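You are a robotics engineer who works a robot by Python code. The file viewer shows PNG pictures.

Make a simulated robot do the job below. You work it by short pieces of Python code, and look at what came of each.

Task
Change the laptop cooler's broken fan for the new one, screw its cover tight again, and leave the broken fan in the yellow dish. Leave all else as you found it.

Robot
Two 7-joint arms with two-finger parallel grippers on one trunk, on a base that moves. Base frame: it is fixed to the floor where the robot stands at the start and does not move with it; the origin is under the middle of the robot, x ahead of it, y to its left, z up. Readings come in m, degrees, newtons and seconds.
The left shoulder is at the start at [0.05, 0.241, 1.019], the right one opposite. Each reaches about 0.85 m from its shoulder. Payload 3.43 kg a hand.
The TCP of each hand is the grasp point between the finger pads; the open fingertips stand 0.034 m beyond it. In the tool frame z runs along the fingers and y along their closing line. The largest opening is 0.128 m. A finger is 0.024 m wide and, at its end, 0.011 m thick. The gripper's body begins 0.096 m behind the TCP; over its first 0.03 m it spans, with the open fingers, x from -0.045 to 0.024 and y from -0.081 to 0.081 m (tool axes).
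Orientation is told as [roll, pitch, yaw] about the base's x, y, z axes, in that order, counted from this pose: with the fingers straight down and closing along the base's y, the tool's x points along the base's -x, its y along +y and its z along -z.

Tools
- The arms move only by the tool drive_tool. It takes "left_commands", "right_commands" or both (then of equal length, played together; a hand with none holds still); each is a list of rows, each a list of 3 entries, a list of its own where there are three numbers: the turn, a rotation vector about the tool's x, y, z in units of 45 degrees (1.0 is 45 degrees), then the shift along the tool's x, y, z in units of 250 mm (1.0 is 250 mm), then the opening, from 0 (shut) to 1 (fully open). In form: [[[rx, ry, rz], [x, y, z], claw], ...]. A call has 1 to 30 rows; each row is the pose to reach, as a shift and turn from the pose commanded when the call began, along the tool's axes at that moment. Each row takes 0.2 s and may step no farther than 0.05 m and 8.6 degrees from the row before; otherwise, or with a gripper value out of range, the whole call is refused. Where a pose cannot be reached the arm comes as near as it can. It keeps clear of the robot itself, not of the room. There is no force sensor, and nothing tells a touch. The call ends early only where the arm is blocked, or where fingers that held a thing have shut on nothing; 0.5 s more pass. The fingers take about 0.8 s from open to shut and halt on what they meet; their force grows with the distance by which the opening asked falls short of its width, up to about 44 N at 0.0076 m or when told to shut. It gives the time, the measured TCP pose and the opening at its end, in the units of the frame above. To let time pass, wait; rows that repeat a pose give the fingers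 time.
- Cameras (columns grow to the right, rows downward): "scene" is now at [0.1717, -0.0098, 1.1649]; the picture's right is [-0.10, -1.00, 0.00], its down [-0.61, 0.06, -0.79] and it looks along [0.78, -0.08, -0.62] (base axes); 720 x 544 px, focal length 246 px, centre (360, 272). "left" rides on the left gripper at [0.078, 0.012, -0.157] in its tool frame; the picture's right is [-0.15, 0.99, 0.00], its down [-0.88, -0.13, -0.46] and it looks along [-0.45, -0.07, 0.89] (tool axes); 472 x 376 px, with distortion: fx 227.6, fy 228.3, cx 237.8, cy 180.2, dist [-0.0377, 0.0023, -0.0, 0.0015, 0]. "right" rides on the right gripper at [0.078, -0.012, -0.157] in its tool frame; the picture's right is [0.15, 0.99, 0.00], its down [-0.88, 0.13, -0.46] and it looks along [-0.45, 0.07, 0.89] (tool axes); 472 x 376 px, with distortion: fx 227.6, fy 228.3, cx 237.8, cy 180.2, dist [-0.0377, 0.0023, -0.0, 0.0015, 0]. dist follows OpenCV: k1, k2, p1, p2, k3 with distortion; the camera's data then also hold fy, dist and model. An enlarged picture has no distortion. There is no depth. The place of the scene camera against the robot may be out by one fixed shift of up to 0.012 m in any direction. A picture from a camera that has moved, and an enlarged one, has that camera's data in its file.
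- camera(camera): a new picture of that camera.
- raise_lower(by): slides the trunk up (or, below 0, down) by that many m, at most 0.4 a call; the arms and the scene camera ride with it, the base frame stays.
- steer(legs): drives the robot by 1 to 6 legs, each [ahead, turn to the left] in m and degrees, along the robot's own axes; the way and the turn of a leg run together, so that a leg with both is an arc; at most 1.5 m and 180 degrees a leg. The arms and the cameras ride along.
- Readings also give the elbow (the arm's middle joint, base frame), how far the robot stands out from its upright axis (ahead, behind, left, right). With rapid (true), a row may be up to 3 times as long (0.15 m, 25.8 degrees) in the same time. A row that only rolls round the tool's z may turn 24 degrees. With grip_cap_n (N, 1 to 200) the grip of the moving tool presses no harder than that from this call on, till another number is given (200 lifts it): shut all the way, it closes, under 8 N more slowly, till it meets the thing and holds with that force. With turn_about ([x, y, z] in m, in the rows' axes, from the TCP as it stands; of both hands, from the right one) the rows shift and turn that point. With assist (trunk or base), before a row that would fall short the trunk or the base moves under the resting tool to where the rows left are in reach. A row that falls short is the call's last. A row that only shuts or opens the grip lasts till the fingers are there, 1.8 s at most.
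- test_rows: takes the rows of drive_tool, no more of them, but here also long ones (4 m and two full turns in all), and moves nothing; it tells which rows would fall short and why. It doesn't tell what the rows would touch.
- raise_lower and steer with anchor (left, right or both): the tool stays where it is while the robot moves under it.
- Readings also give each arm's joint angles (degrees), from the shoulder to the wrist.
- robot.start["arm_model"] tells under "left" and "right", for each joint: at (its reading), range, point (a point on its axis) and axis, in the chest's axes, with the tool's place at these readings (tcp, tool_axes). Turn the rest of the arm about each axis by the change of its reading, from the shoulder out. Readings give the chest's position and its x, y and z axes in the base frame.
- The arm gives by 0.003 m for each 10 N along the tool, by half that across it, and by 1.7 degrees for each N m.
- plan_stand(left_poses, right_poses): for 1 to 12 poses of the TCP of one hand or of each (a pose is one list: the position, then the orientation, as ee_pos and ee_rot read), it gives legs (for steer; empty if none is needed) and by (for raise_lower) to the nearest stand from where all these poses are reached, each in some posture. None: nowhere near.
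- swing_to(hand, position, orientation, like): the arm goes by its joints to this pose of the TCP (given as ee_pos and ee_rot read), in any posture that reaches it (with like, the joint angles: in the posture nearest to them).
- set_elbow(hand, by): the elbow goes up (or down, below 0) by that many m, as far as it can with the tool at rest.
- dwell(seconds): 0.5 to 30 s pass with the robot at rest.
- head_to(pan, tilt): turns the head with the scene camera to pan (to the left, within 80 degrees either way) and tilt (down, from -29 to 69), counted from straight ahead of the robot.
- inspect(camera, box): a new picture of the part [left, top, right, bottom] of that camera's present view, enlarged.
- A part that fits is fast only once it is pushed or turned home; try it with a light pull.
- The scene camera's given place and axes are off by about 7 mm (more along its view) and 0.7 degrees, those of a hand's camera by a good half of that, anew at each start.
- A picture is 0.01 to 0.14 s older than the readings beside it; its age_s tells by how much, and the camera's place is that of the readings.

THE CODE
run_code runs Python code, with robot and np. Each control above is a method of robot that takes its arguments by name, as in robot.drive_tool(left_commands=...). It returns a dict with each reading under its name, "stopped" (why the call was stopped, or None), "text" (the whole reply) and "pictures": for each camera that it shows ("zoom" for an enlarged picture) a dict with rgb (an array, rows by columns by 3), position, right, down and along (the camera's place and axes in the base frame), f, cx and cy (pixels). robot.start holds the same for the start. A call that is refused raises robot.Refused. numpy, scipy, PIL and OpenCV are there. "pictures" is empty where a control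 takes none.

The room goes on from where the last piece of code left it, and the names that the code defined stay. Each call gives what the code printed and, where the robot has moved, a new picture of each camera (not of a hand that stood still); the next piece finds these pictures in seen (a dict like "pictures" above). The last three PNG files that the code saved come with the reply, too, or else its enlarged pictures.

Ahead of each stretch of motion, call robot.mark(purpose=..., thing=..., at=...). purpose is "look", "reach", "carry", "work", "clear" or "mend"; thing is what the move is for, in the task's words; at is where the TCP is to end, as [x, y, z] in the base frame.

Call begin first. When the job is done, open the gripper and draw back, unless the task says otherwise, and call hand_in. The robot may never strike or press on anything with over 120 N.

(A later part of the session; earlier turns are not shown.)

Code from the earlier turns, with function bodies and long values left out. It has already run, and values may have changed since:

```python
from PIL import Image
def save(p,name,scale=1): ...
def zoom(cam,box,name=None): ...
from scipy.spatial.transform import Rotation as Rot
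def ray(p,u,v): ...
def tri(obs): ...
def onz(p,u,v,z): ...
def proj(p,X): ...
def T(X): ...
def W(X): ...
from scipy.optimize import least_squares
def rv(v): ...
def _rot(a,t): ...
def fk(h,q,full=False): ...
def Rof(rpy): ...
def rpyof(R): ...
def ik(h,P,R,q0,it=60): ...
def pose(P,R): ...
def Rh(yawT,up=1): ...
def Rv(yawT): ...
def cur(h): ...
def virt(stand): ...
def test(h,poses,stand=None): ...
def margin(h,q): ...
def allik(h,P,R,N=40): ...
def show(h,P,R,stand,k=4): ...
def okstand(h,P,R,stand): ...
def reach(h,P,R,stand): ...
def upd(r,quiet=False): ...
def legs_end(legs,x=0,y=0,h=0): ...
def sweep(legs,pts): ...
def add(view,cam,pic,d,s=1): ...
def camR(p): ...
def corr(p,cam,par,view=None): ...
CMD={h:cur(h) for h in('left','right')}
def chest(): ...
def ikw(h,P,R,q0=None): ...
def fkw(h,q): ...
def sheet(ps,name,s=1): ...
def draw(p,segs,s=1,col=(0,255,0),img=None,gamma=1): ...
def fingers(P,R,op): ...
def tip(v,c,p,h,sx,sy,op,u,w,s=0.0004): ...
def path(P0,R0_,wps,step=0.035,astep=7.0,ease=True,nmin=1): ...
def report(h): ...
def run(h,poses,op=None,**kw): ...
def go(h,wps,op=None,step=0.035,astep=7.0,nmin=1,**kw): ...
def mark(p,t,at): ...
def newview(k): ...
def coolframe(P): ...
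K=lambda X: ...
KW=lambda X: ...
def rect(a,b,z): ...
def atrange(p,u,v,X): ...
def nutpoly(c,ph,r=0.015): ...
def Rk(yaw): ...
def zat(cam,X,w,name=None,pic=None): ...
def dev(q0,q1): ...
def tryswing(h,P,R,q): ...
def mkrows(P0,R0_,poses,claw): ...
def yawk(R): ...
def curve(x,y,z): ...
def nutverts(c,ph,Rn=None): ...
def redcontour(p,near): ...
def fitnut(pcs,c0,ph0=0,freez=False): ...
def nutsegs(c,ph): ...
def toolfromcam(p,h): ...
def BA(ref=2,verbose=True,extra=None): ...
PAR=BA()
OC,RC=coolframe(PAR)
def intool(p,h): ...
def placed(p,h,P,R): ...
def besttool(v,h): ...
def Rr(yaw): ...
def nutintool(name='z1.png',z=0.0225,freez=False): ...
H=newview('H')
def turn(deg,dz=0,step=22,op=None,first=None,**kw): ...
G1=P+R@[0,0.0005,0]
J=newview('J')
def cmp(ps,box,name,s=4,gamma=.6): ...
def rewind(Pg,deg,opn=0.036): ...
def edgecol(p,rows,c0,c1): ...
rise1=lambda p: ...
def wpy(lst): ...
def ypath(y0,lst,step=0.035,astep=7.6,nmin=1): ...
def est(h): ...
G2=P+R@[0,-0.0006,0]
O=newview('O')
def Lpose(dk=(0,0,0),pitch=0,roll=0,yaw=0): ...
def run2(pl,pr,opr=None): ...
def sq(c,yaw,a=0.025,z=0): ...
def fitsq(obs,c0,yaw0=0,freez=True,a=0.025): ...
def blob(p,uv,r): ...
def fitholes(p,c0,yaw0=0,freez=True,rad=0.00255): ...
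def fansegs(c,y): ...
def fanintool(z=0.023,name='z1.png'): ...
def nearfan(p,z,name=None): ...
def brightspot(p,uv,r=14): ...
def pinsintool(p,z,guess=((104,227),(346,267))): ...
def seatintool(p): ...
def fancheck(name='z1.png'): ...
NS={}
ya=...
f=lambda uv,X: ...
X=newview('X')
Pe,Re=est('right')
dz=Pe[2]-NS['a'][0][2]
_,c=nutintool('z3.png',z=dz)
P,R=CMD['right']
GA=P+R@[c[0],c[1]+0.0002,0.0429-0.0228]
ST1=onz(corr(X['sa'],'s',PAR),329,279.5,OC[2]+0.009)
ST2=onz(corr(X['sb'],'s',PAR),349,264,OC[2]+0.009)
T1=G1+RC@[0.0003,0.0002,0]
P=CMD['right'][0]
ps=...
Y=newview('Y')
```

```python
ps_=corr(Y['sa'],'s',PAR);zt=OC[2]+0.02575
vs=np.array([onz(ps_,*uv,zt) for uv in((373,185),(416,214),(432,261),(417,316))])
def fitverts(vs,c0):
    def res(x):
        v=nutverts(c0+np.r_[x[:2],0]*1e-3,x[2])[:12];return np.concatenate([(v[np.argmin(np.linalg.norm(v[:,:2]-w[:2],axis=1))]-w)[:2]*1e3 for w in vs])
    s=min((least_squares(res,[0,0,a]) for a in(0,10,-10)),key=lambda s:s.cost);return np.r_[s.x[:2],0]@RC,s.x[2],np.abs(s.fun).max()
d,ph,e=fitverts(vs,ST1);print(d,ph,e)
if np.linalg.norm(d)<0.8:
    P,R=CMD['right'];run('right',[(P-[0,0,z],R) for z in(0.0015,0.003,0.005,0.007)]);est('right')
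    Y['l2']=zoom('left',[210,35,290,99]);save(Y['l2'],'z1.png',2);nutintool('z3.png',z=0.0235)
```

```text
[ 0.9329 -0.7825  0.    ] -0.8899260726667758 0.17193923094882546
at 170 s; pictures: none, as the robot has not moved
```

```python
pl_=placed(Y['l'],'left',*est('left'))
f=lambda uv,X:K(atrange(pl_,uv[0]/2,uv[1]/2,X.copy()))*1e3
print(f((332,434),ST1),f((345,323),ST1),f((371,540),ST1),f((556,180),ST1),f((406,203),ST1),f((195,445),ST1))
pe=zoom('right',[130,120,330,280]);pt=placed(pe,'right',np.zeros(3),Rk(104-0.1))
z=-0.04925;h=np.array([-0.1040,0.066,0])
segs=[(np.array([[-.1388,-.02,0],[-.1388,.0847,0],[0.0,.0847,0]])-h)@RC.T+[0,0,z]]
pt2=placed(Y['r'],'right',np.zeros(3),Rk(104-0.1))
Image.fromarray(draw(pt2,segs,3,gamma=.8)).save('z1.png')
pg=zoom('right',[160,10,280,106]);ptg=placed(pg,'right',np.zeros(3),Rk(104-0.1))
Image.fromarray(draw(ptg,[(np.array([-.0541,-.0079,-0.001])-h)@RC.T+[0,0,z]],2)).save('z2.png')
sheet([X['sb'],zoom('scene',[329,269,361,293])],'z3.png')
```

```text
est left K [-0.162   0.005   0.0003] err [-0.2  0.5  0.8] [ 0.02 -0.05 -0.27]
[-103.2712   65.7806   11.0704] [-101.8764   72.2929   12.9477] [-104.758    58.8391   12.8226] [-100.5456   78.506    28.1589] [-100.5164   78.6422   18.0353] [-103.1241   66.4674    1.4927]
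at 170 s; pictures: z1.png, z2.png, z3.png
```

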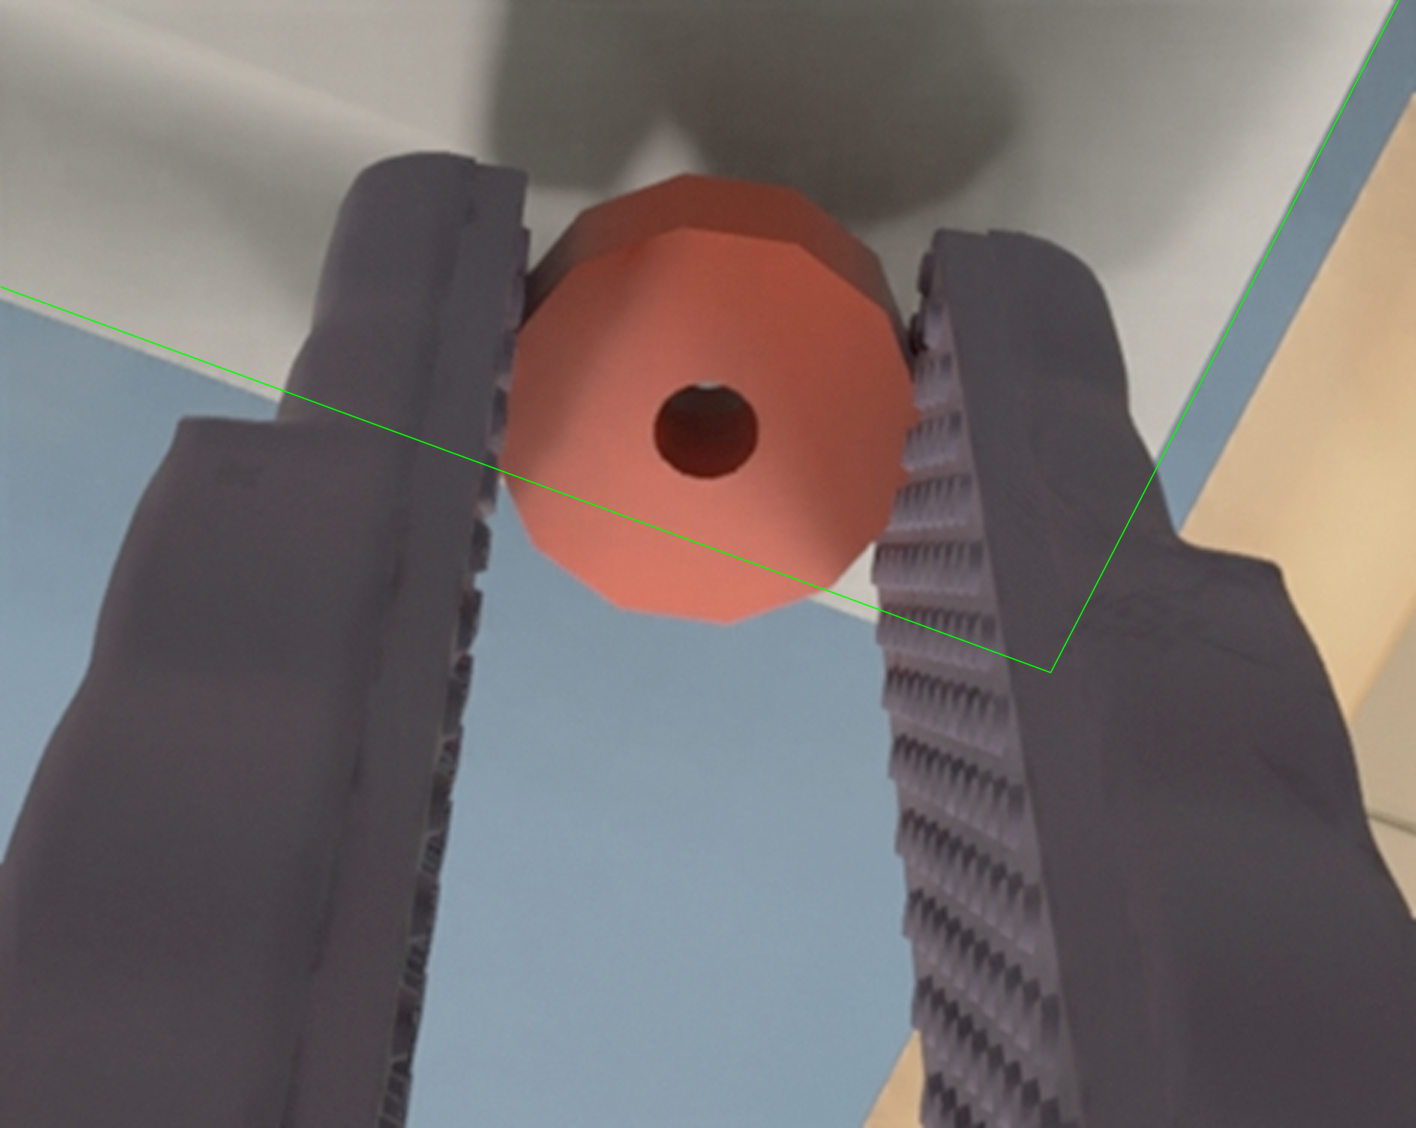

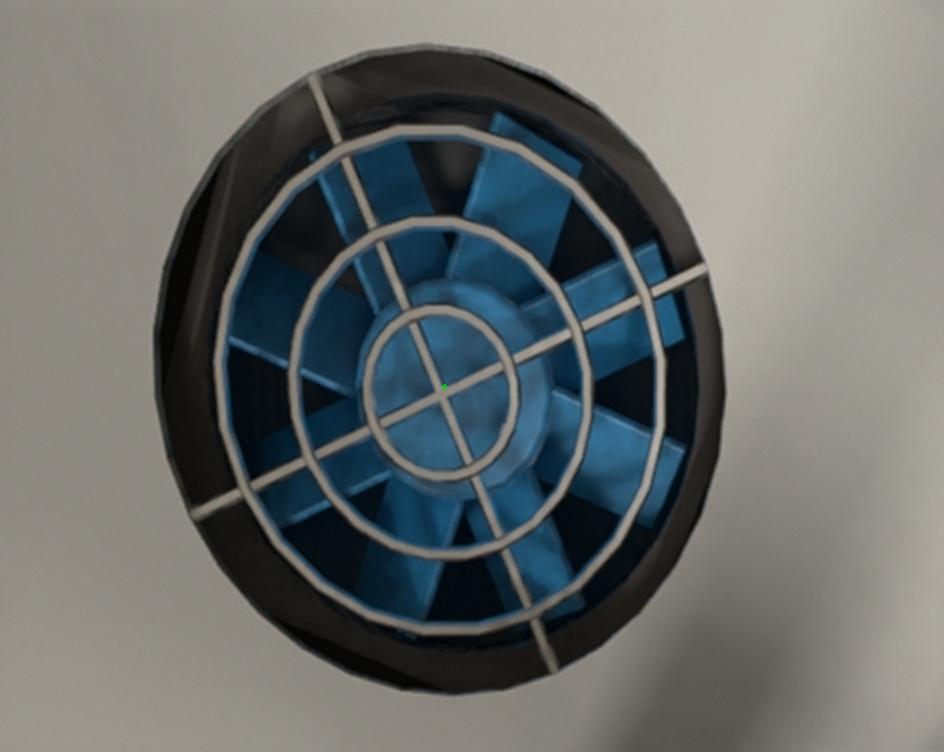

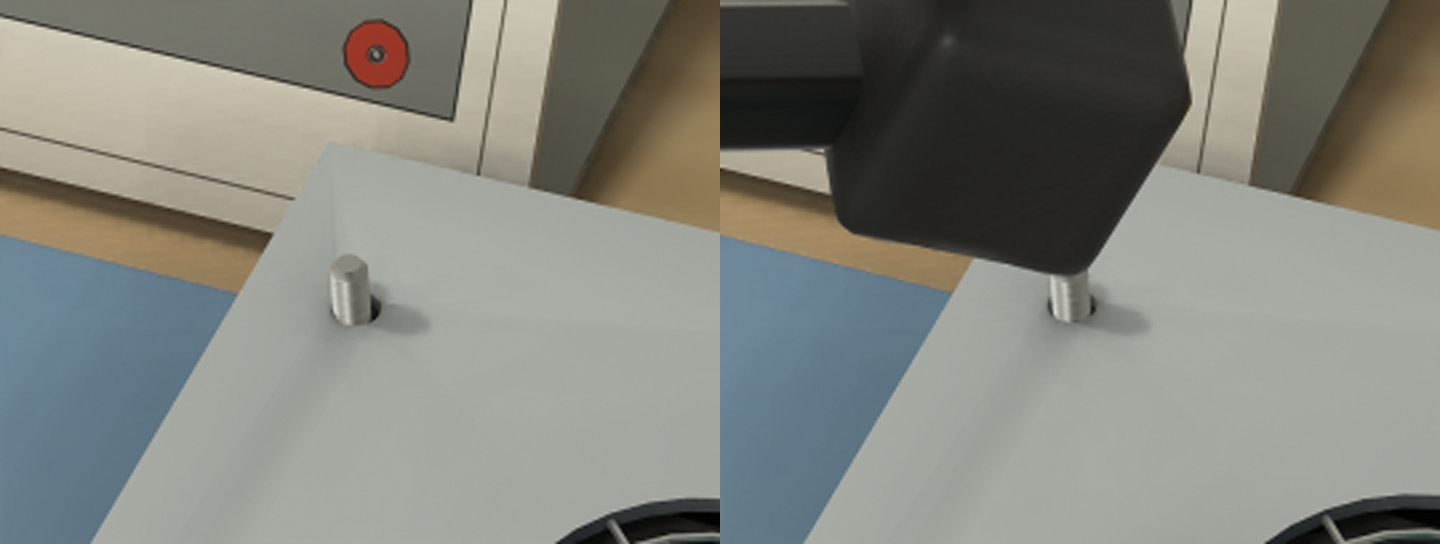

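```python
P,R=CMD['right'];P=P+RC@[-0.0002,0.0003,0]
run('right',[(P-[0,0,z],R) for z in(0.001,0.0025,0.004,0.006,0.008)]);est('right')
def gap1(name=None):
    p=zoom('left',[200,15,300,95])
    if name: Image.fromarray(draw(p,[],2,gamma=.7)).save(name)
    g=rise1(p)*5.3/5.85;print('GAP mm',round(g*1e3,2));return g
gap1('z1.png');nutintool('z3.png',z=0.0235)
```

```text
NOTE ["right joints allow a turn about the tool's z of: [340.0, 0.0]"]
right t 171.8 T [0.5825 0.2112 0.8779] err mm [ 0.  -0.2  0.8] deg [ 0.18  0.1  -0.15] open 0.0243 q [87.7, 9.3, -92.3, 91.0, -92.2, 87.3, -168.6] chest z 1.1399
est right K [-0.1032  0.0661  0.0423] err [ 0.1  0.2 -0.2] [ 0.16  0.05 -0.15]
GAP mm 4.8
nut in tool mm [ 0.02 -0.2  23.5 ] phase 13.3 0.59
at 172 s; pictures: scene, right, z1.png, z3.png
```

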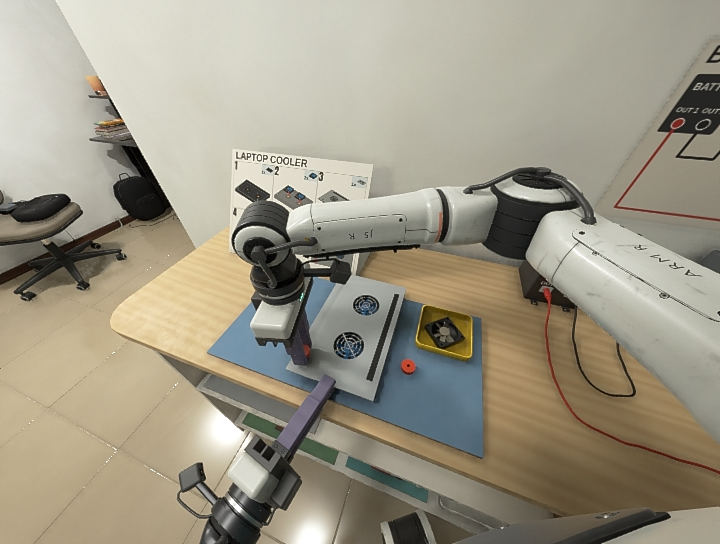

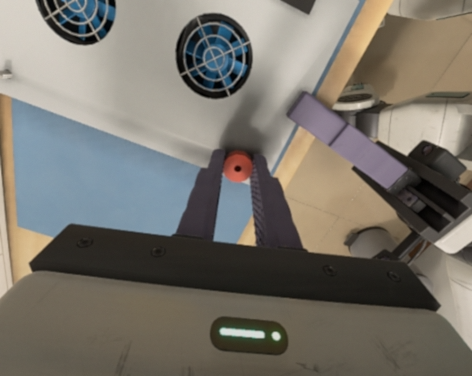

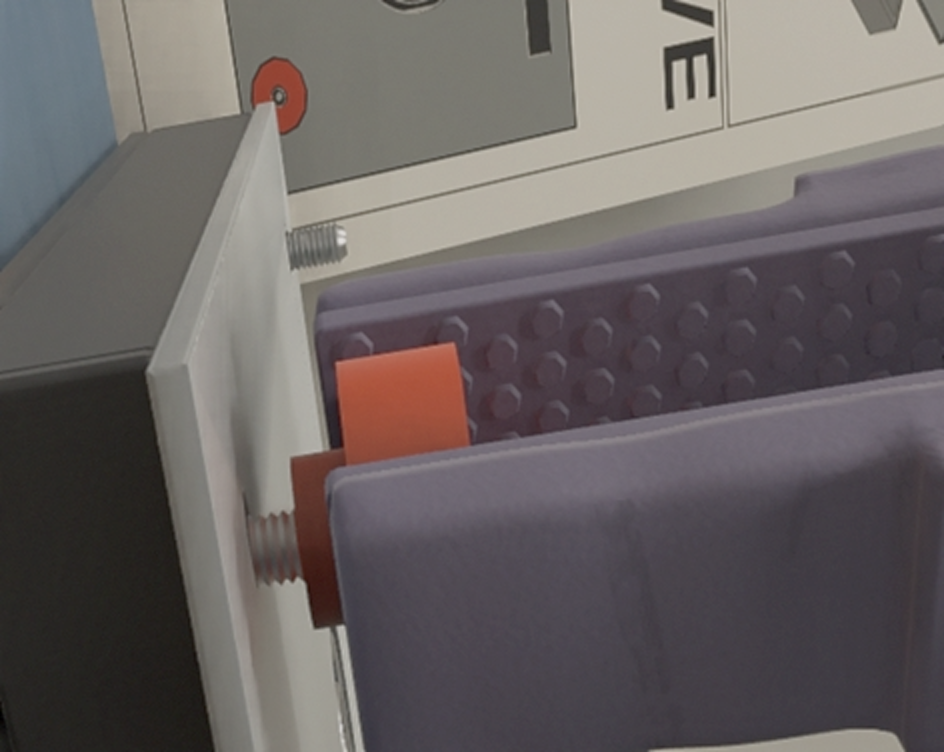

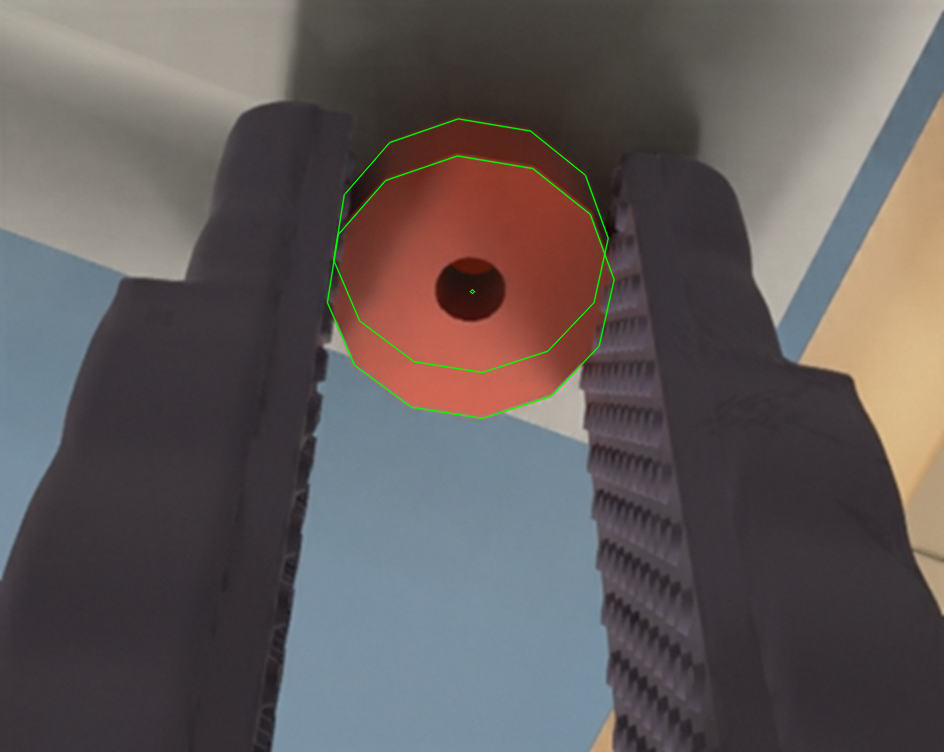

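```python
T1=CMD['right'][0].copy();T1[2]=G1[2]
mark('work',"cover's near thumb nut",T1)
turn(-330,-0.0015,first=[10]);g=gap1('z1.png');nutintool(None)
rewind(T1+[0,0,g-0.0003],330);turn(-330,-0.0012,first=[10]);g=gap1('z2.png');nutintool('z3.png')
```

```text
NOTE ["right joints allow a turn about the tool's z of: [10.0, -330.0]"]
right t 175.3 T [0.5812 0.2107 0.8748] err mm [-1.3 -0.8 -0.8] deg [0.2  0.   0.25] open 0.0242 q [81.7, 9.2, -85.7, 91.1, -98.1, 93.1, 160.7] chest z 1.1401
GAP mm 3.06
nut in tool mm [ 0.09 -0.21 22.5 ] phase 9.8 0.59
NOTE ["right joints allow a turn about the tool's z of: [340.0, 0.0]"]
right t 179.9 T [0.5813 0.2105 0.8744] err mm [-1.2 -1.  -0.5] deg [-0.21  0.    0.15] open 0.0252 q [87.7, 9.1, -92.7, 90.8, -92.1, 87.2, -168.8] chest z 1.1401
NOTE ["right joints allow a turn about the tool's z of: [10.0, -330.0]"]
right t 183.5 T [0.5824 0.2102 0.8731] err mm [-0.2 -1.3 -0.6] deg [ 0.41 -0.08 -0.15] open 0.0252 q [81.9, 9.4, -85.9, 91.3, -98.0, 92.8, 161.0] chest z 1.1402
GAP mm 2.04
nut in tool mm [-0.45 -0.14 22.5 ] phase 10.8 0.53
at 184 s; pictures: scene, right, z1.png, z2.png, z3.png
```

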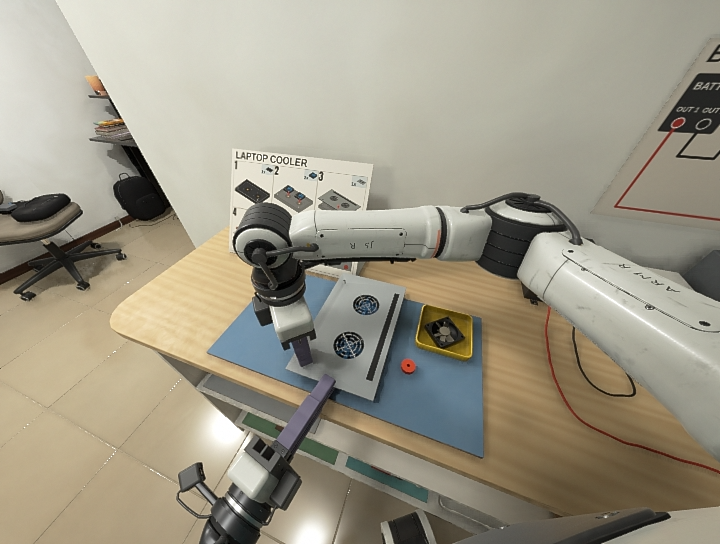

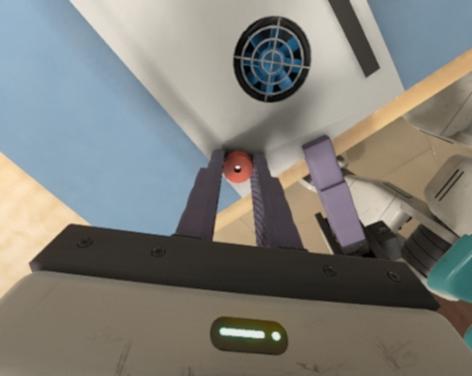

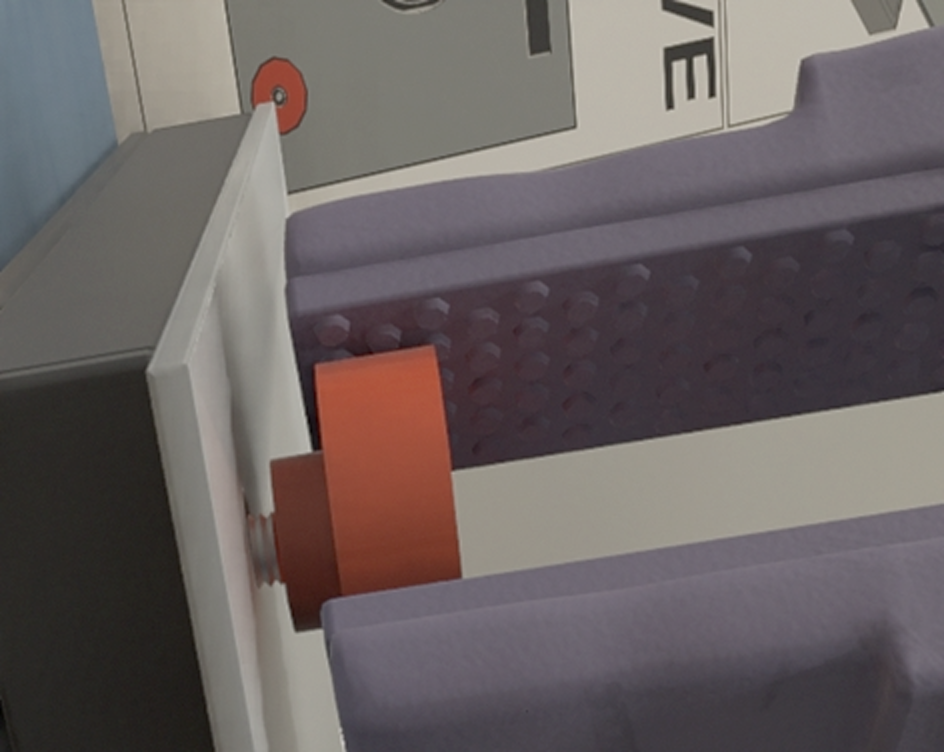

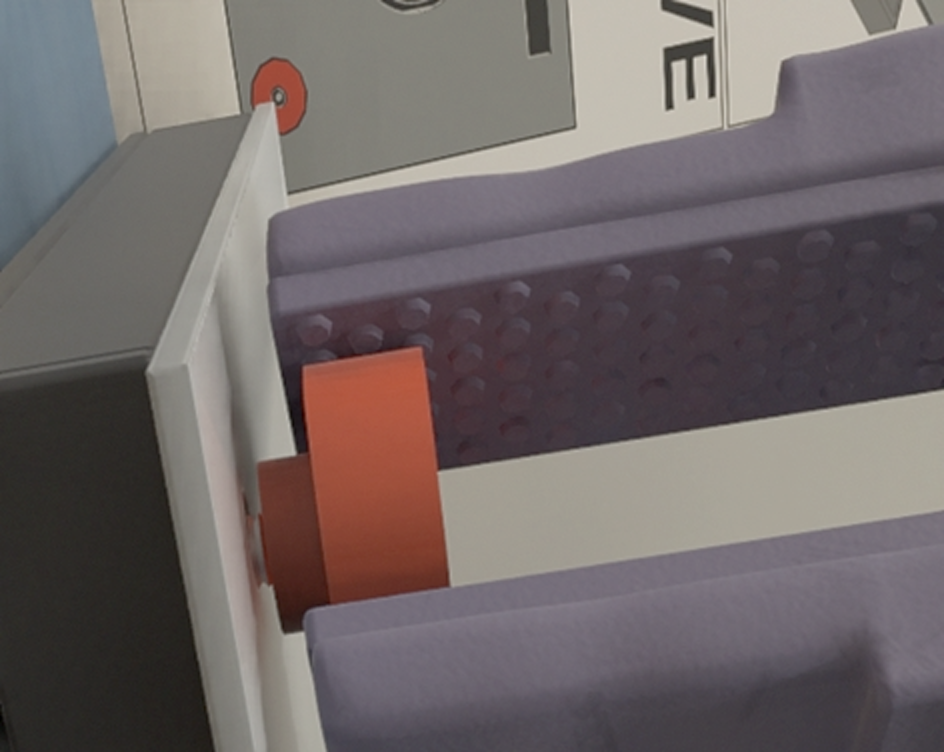

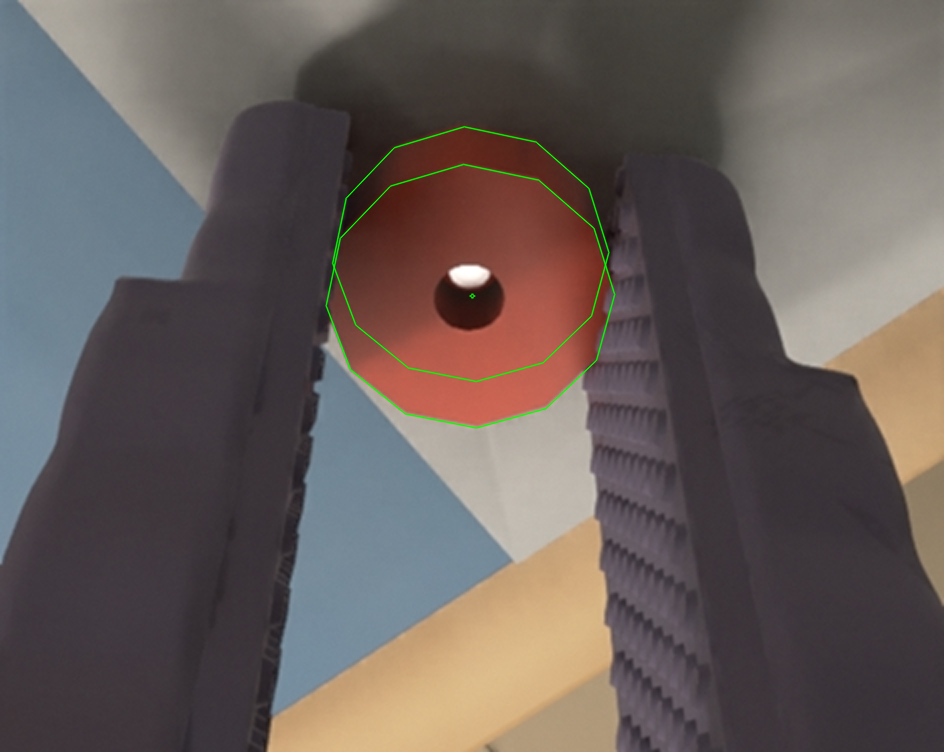

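```python
def status():
    P,R=est('right');est('left');nutintool(None)
rewind(T1+[0,0,g+0.0002],330);turn(-330,-0.001,first=[10]);g=gap1();nutintool(None)
rewind(T1+[0,0,g+0.0002],330);nutintool(None);turn(-300,-0.0009,first=[10]);g=gap1('z2.png');status()
Z0=zoom('scene',[270,265,440,405],'z3.png')
```

```text
NOTE ["right joints allow a turn about the tool's z of: [340.0, 0.0]"]
right t 188.1 T [0.5823 0.2103 0.8731] err mm [-0.2 -1.2 -1.3] deg [ 0.01 -0.05  0.15] open 0.0255 q [87.7, 9.2, -92.7, 90.9, -92.1, 87.2, -168.8] chest z 1.1401
NOTE ["right joints allow a turn about the tool's z of: [10.0, -330.0]"]
right t 191.8 T [0.5825 0.2113 0.8726] err mm [-0.  -0.1 -0.8] deg [ 0.27 -0.07 -0.35] open 0.0255 q [81.8, 9.2, -86.0, 91.1, -98.1, 92.9, 161.4] chest z 1.1405
GAP mm 1.3
nut in tool mm [-0.53 -0.14 22.5 ] phase 11.2 0.58
NOTE ["right joints allow a turn about the tool's z of: [340.0, 0.0]"]
right t 196.1 T [0.5823 0.2116 0.8731] err mm [-0.2  0.1 -0.5] deg [0.08 0.07 0.25] open 0.0238 q [87.8, 9.2, -92.9, 90.9, -92.2, 86.9, -168.9] chest z 1.1405
nut in tool mm [ 0.09 -0.3  22.5 ] phase 8.5 0.51
NOTE ["right joints allow a turn about the tool's z of: [40.0, -300.0]"]
right t 199.5 T [0.5824 0.2117 0.8722] err mm [-0.2  0.2 -0.5] deg [ 0.1   0.03 -0.15] open 0.0238 q [82.8, 9.3, -87.2, 91.1, -97.1, 91.7, 131.2] chest z 1.1404
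GAP mm 4.53
est right K [-0.1038  0.066   0.037 ] err [-0.4  0.1 -1.1] [ 0.18  0.01 -0.19]
est left K [-0.162   0.005   0.0003] err [-0.2  0.5  0.8] [ 0.02 -0.06 -0.27]
nut in tool mm [ 0.12 -0.3  22.5 ] phase 7.5 0.53
at 200 s; pictures: scene, right, z2.png, z3.png
```

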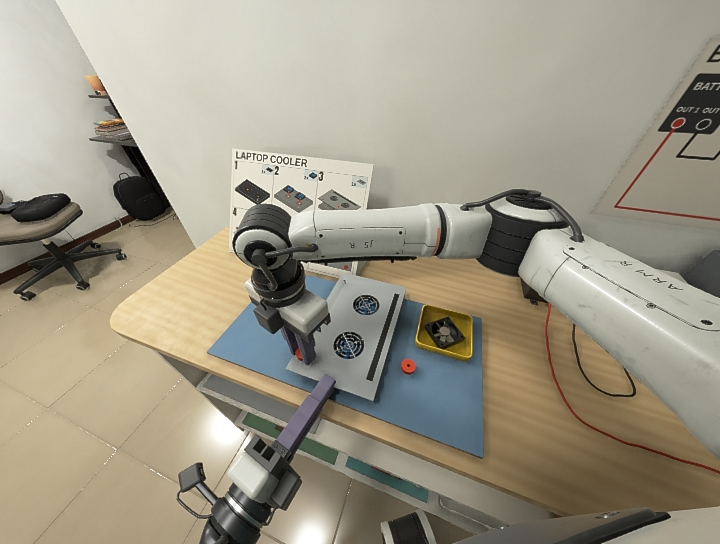

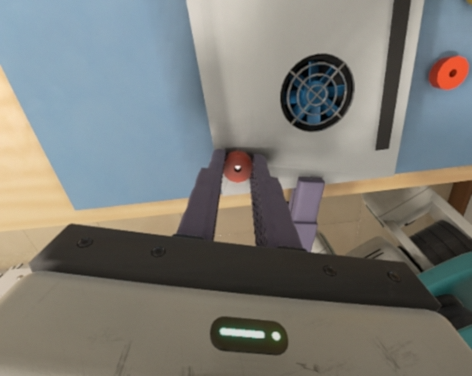

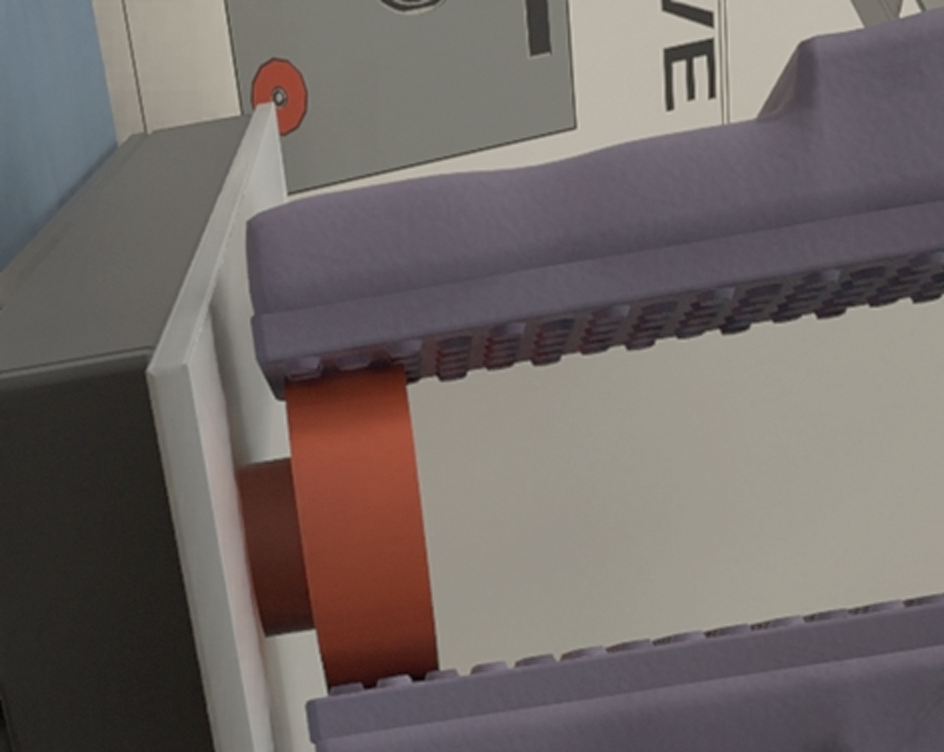

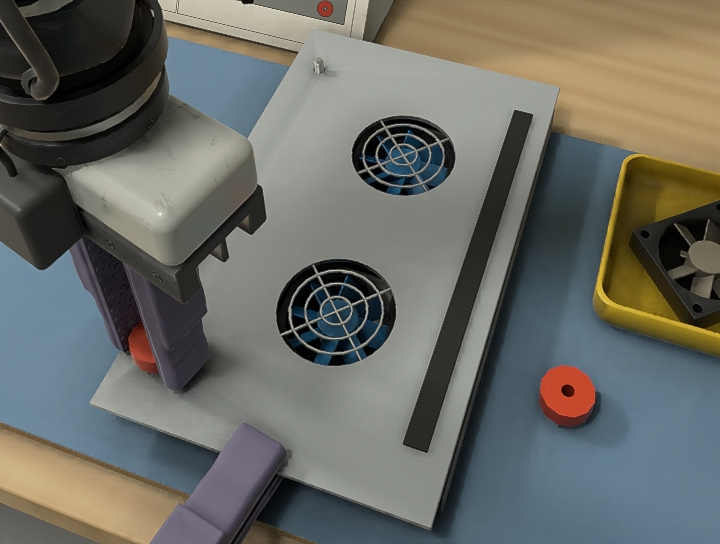

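```python
def gap1(name=None,rows=(205,225)):
    p=zoom('left',[200,15,300,95])
    if name: Image.fromarray(draw(p,[],2,gamma=.7)).save(name)
    im=lambda p:np.asarray(p['rgb']).astype(float)[rows[0]:rows[1]]
    def top(p):
        d=im(p)[:,175:260,0]-im(p)[:,175:260,1];out=[]
        for r in d:
            thr=(np.median(r[:8])+np.median(r[-8:]))/2;i=np.argmax(r<thr);out.append(i-1+(r[i-1]-thr)/(r[i-1]-r[i]))
        return np.mean(out)
    g=(top(p)-top(H['l']))/5.9e3;print('GAP mm',round(g*1e3,2));return g
gap1()
turn(-36,0,step=12);gap1('z2.png');status();zoom('scene',[270,265,440,405],'z3.png');
```

```text
GAP mm 0.18
NOTE ["right joints allow a turn about the tool's z of: [0.0, -340.0]"]
right t 200.5 T [0.5823 0.2116 0.8721] err mm [-0.2  0.1 -0.6] deg [0.2  0.   0.05] open 0.0238 q [81.6, 9.2, -85.9, 91.1, -98.3, 92.9, 166.8] chest z 1.1405
GAP mm 0.18
est right K [-0.1032  0.0653  0.0371] err [ 0.1 -0.6 -1.1] [ 0.21 -0.08  0.04]
est left K [-0.162   0.005   0.0003] err [-0.2  0.5  0.8] [ 0.01 -0.06 -0.27]
nut in tool mm [ 0.1  -0.24 22.5 ] phase 8.2 0.58
at 200 s; pictures: scene, right, z2.png, z3.png
```

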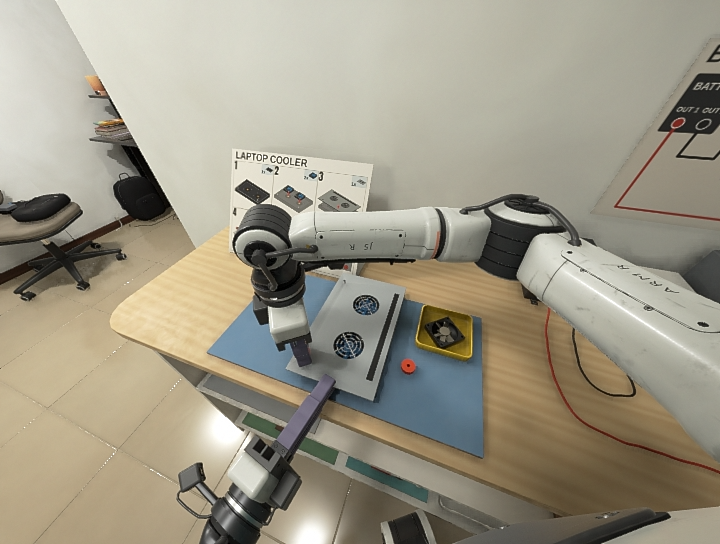

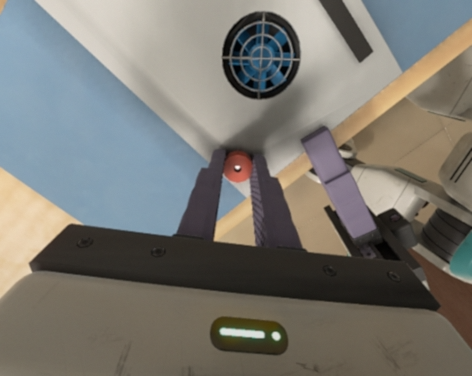

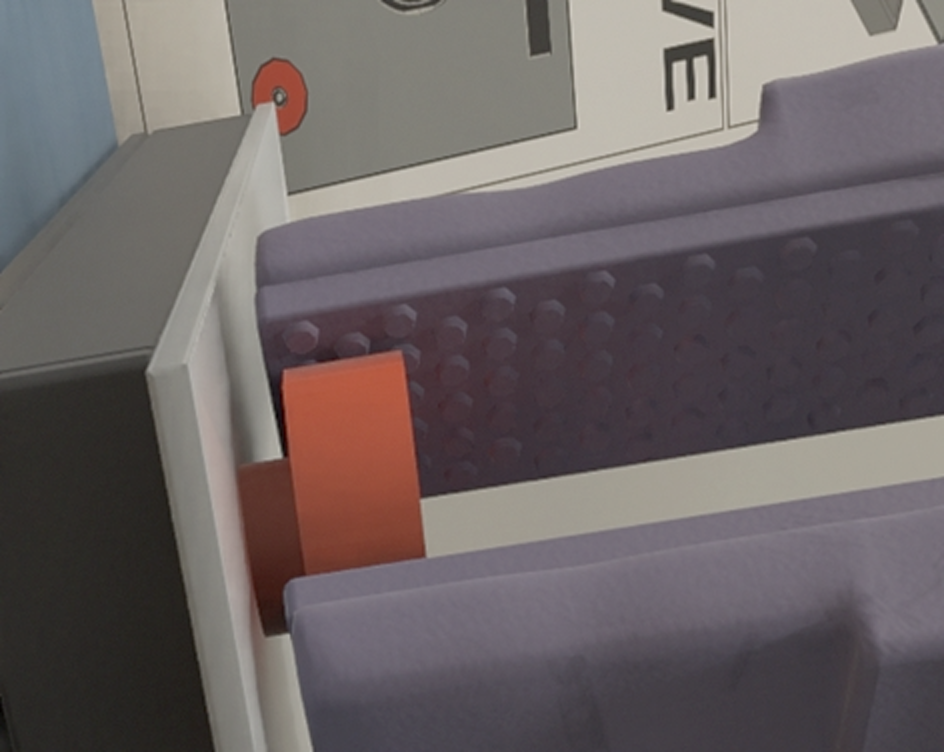

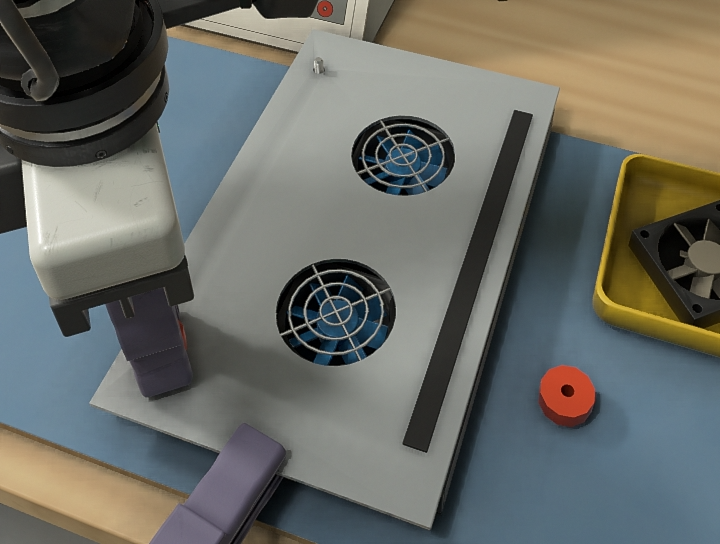

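```python
def rewind(Pg,deg,opn=0.036,**kw):
    P,R=CMD['right'];n=int(np.ceil(abs(deg)/23.6))
    ps=[(Pg,R)]+[(Pg,R@rv([0,0,-np.radians(deg*(i+1)/n)])) for i in range(n)];ps.append(ps[-1])
    return run('right',ps,[opn]+[opn]*n+[0],**kw)
rewind(T1+[0,0,0.0006],263,grip_cap_n=18);nutintool(None)
turn(-130,0,step=18,first=[10]);gap1('z2.png');status();nutintool();zoom('scene',[270,265,440,405],'z3.png');
```

```text
NOTE ["right joints allow a turn about the tool's z of: [270.0, -70.0]"]
right t 204.8 T [0.5822 0.2116 0.8723] err mm [-0.3  0.2 -0.4] deg [ 0.29  0.05 -0.05] open 0.0253 q [87.0, 9.3, -92.1, 91.0, -93.0, 87.5, -95.5] chest z 1.1405
nut in tool mm [ 0.35 -0.27 22.5 ] phase -14.5 0.57
NOTE ["right joints allow a turn about the tool's z of: [140.0, -200.0]"]
right t 206.8 T [0.5815 0.2119 0.8721] err mm [-1.1  0.4 -0.6] deg [0.2  0.   0.05] open 0.0253 q [84.8, 9.3, -89.5, 91.0, -95.2, 89.7, 34.1] chest z 1.1404
code86:9: RuntimeWarning: divide by zero encountered in scalar divide
  thr=(np.median(r[:8])+np.median(r[-8:]))/2;i=np.argmax(r<thr);out.append(i-1+(r[i-1]-thr)/(r[i-1]-r[i]))
GAP mm -inf
est right K [-0.1039  0.066   0.0372] err [-0.5  0.1 -1. ] [0.22 0.06 0.11]
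est left K [-0.162  0.005  0.   ] err [-0.2  0.5  0.5] [ 0.   -0.04 -0.27]
nut in tool mm [ 0.36 -0.26 22.5 ] phase -14.9 0.75
nut in tool mm [ 0.37 -0.27 22.5 ] phase -14.9 0.74
at 207 s; pictures: scene, right, z2.png, z1.png, z3.png
```

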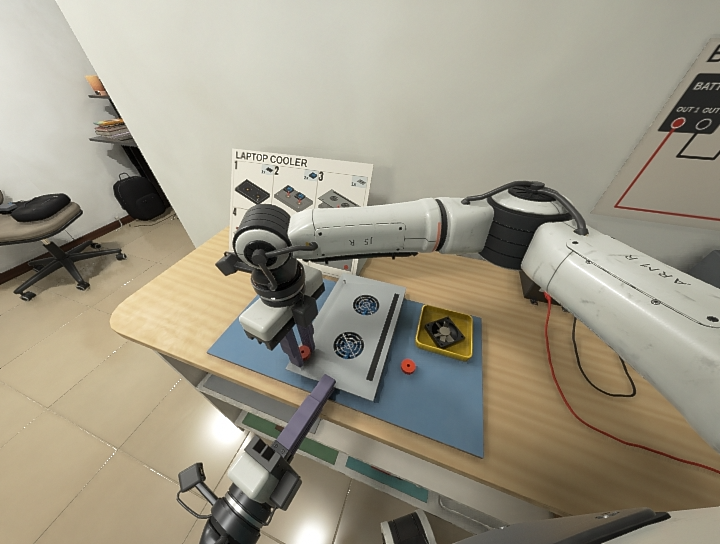

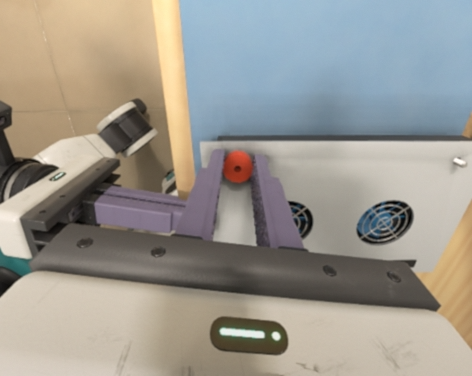

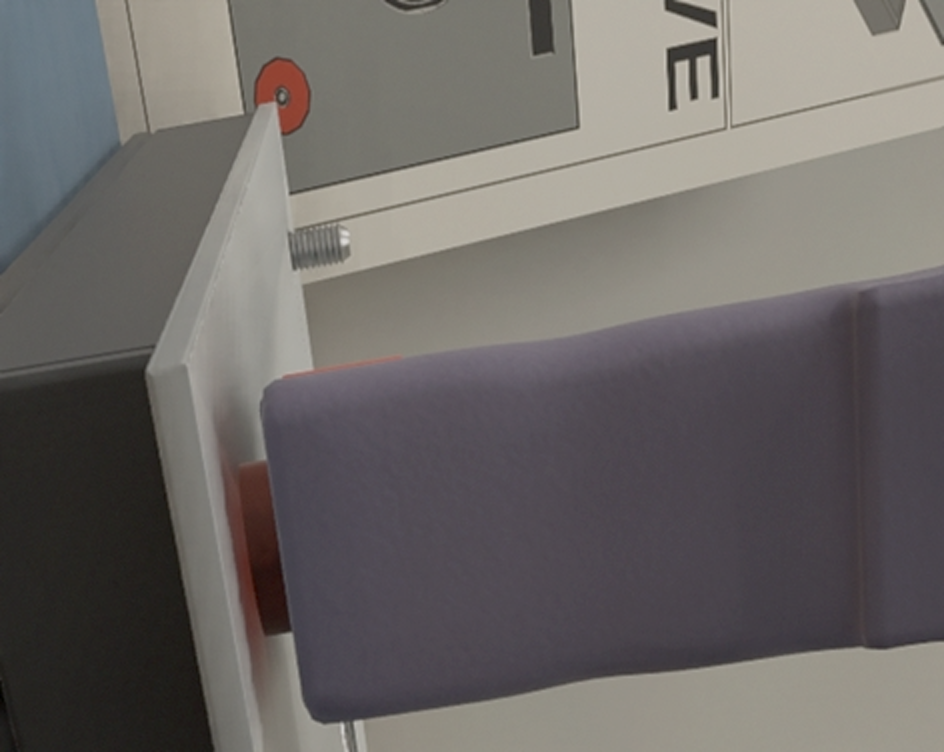

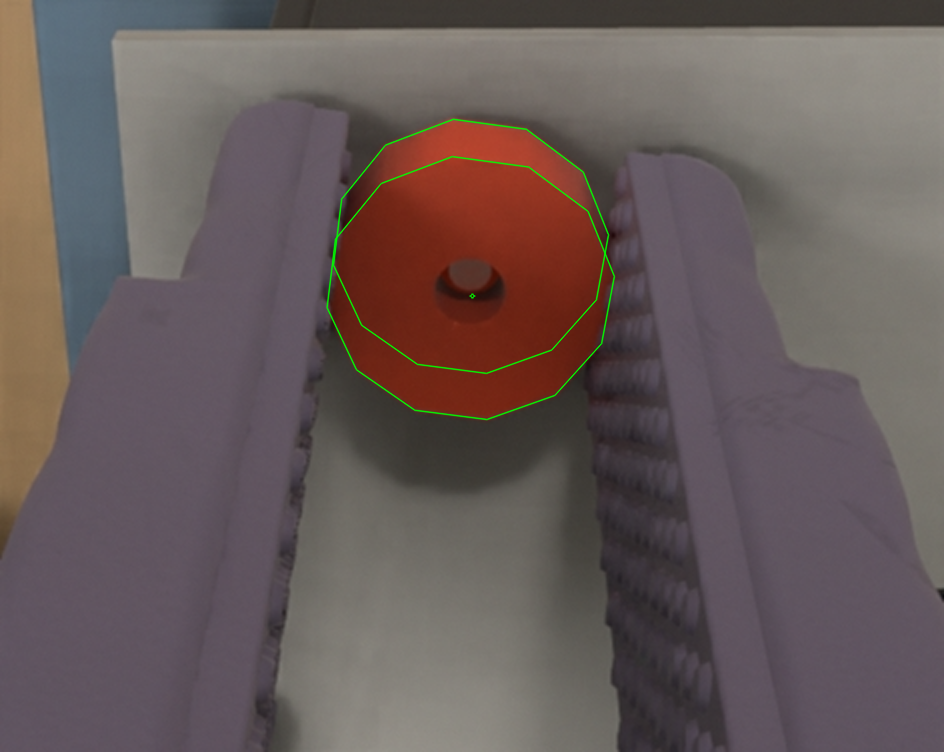

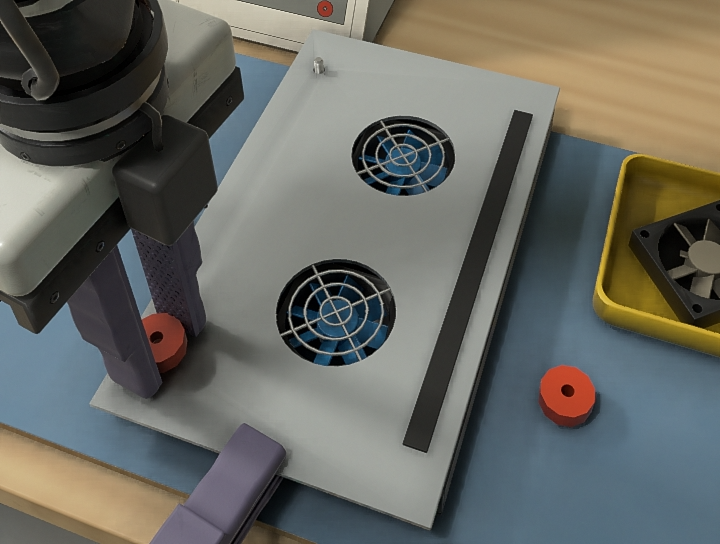

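```python
def phase():
    p=zoom('right',[188,138,288,218]);pt=placed(p,'right',np.zeros(3),Rk(0));return fitnut([pt],np.array([0,0,-0.0225]),15)[1]
def yawerr(h):
    p=robot.camera(camera=h)['pictures'][h];R=Rot.from_matrix([toolfromcam(p,h)[1],cur(h)[1]]).mean().as_matrix()
    return np.degrees(Rot.from_matrix(R@CMD[h][1].T).as_rotvec()[2])
def snug(steps):
    ph0=phase();yl=yawerr('left')
    for a in steps:
        turn(-a,0,step=10);ph=phase();d=(ph-ph0+15)%30-15;dl=yawerr('left')-yl;dr=yawerr('right')
        print('STEP',a,'slip',round(d,1),'left yaw',round(dl,2),'right yaw',round(dr,2))
        if abs(d)>2.5 or abs(dl)>0.25 or dr>0.6: break
snug([40,40,40])
gap1('z2.png');status();nutintool();zoom('scene',[270,265,440,405],'z3.png');
```

```text
NOTE ["right joints allow a turn about the tool's z of: [100.0, -240.0]"]
right t 208.0 T [0.5815 0.2117 0.872 ] err mm [-1.   0.2 -0.7] deg [ 0.26 -0.08  0.05] open 0.0253 q [83.8, 9.5, -88.4, 91.3, -96.2, 90.5, 74.2] chest z 1.1404
STEP 40 slip 0.2 left yaw -0.0 right yaw 0.02
NOTE ["right joints allow a turn about the tool's z of: [60.0, -280.0]"]
right t 209.3 T [0.5814 0.2121 0.8725] err mm [-1.1  0.6 -0.2] deg [ 0.2   0.1  -0.15] open 0.0257 q [82.7, 9.3, -87.1, 91.1, -97.1, 91.7, 114.1] chest z 1.1405
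STEP 40 slip -5.2 left yaw -0.04 right yaw -0.11
GAP mm -0.08
est right K [-0.1041  0.0663  0.0374] err [-0.7  0.4 -0.7] [ 0.26  0.09 -0.11]
est left K [-0.1619  0.0053  0.    ] err [-0.2  0.8  0.5] [-0.   -0.03 -0.3 ]
nut in tool mm [ 0.95 -0.35 22.5 ] phase 9.9 0.61
nut in tool mm [ 0.95 -0.35 22.5 ] phase 10.0 0.61
at 209 s; pictures: scene, right, z2.png, z1.png, z3.png
```

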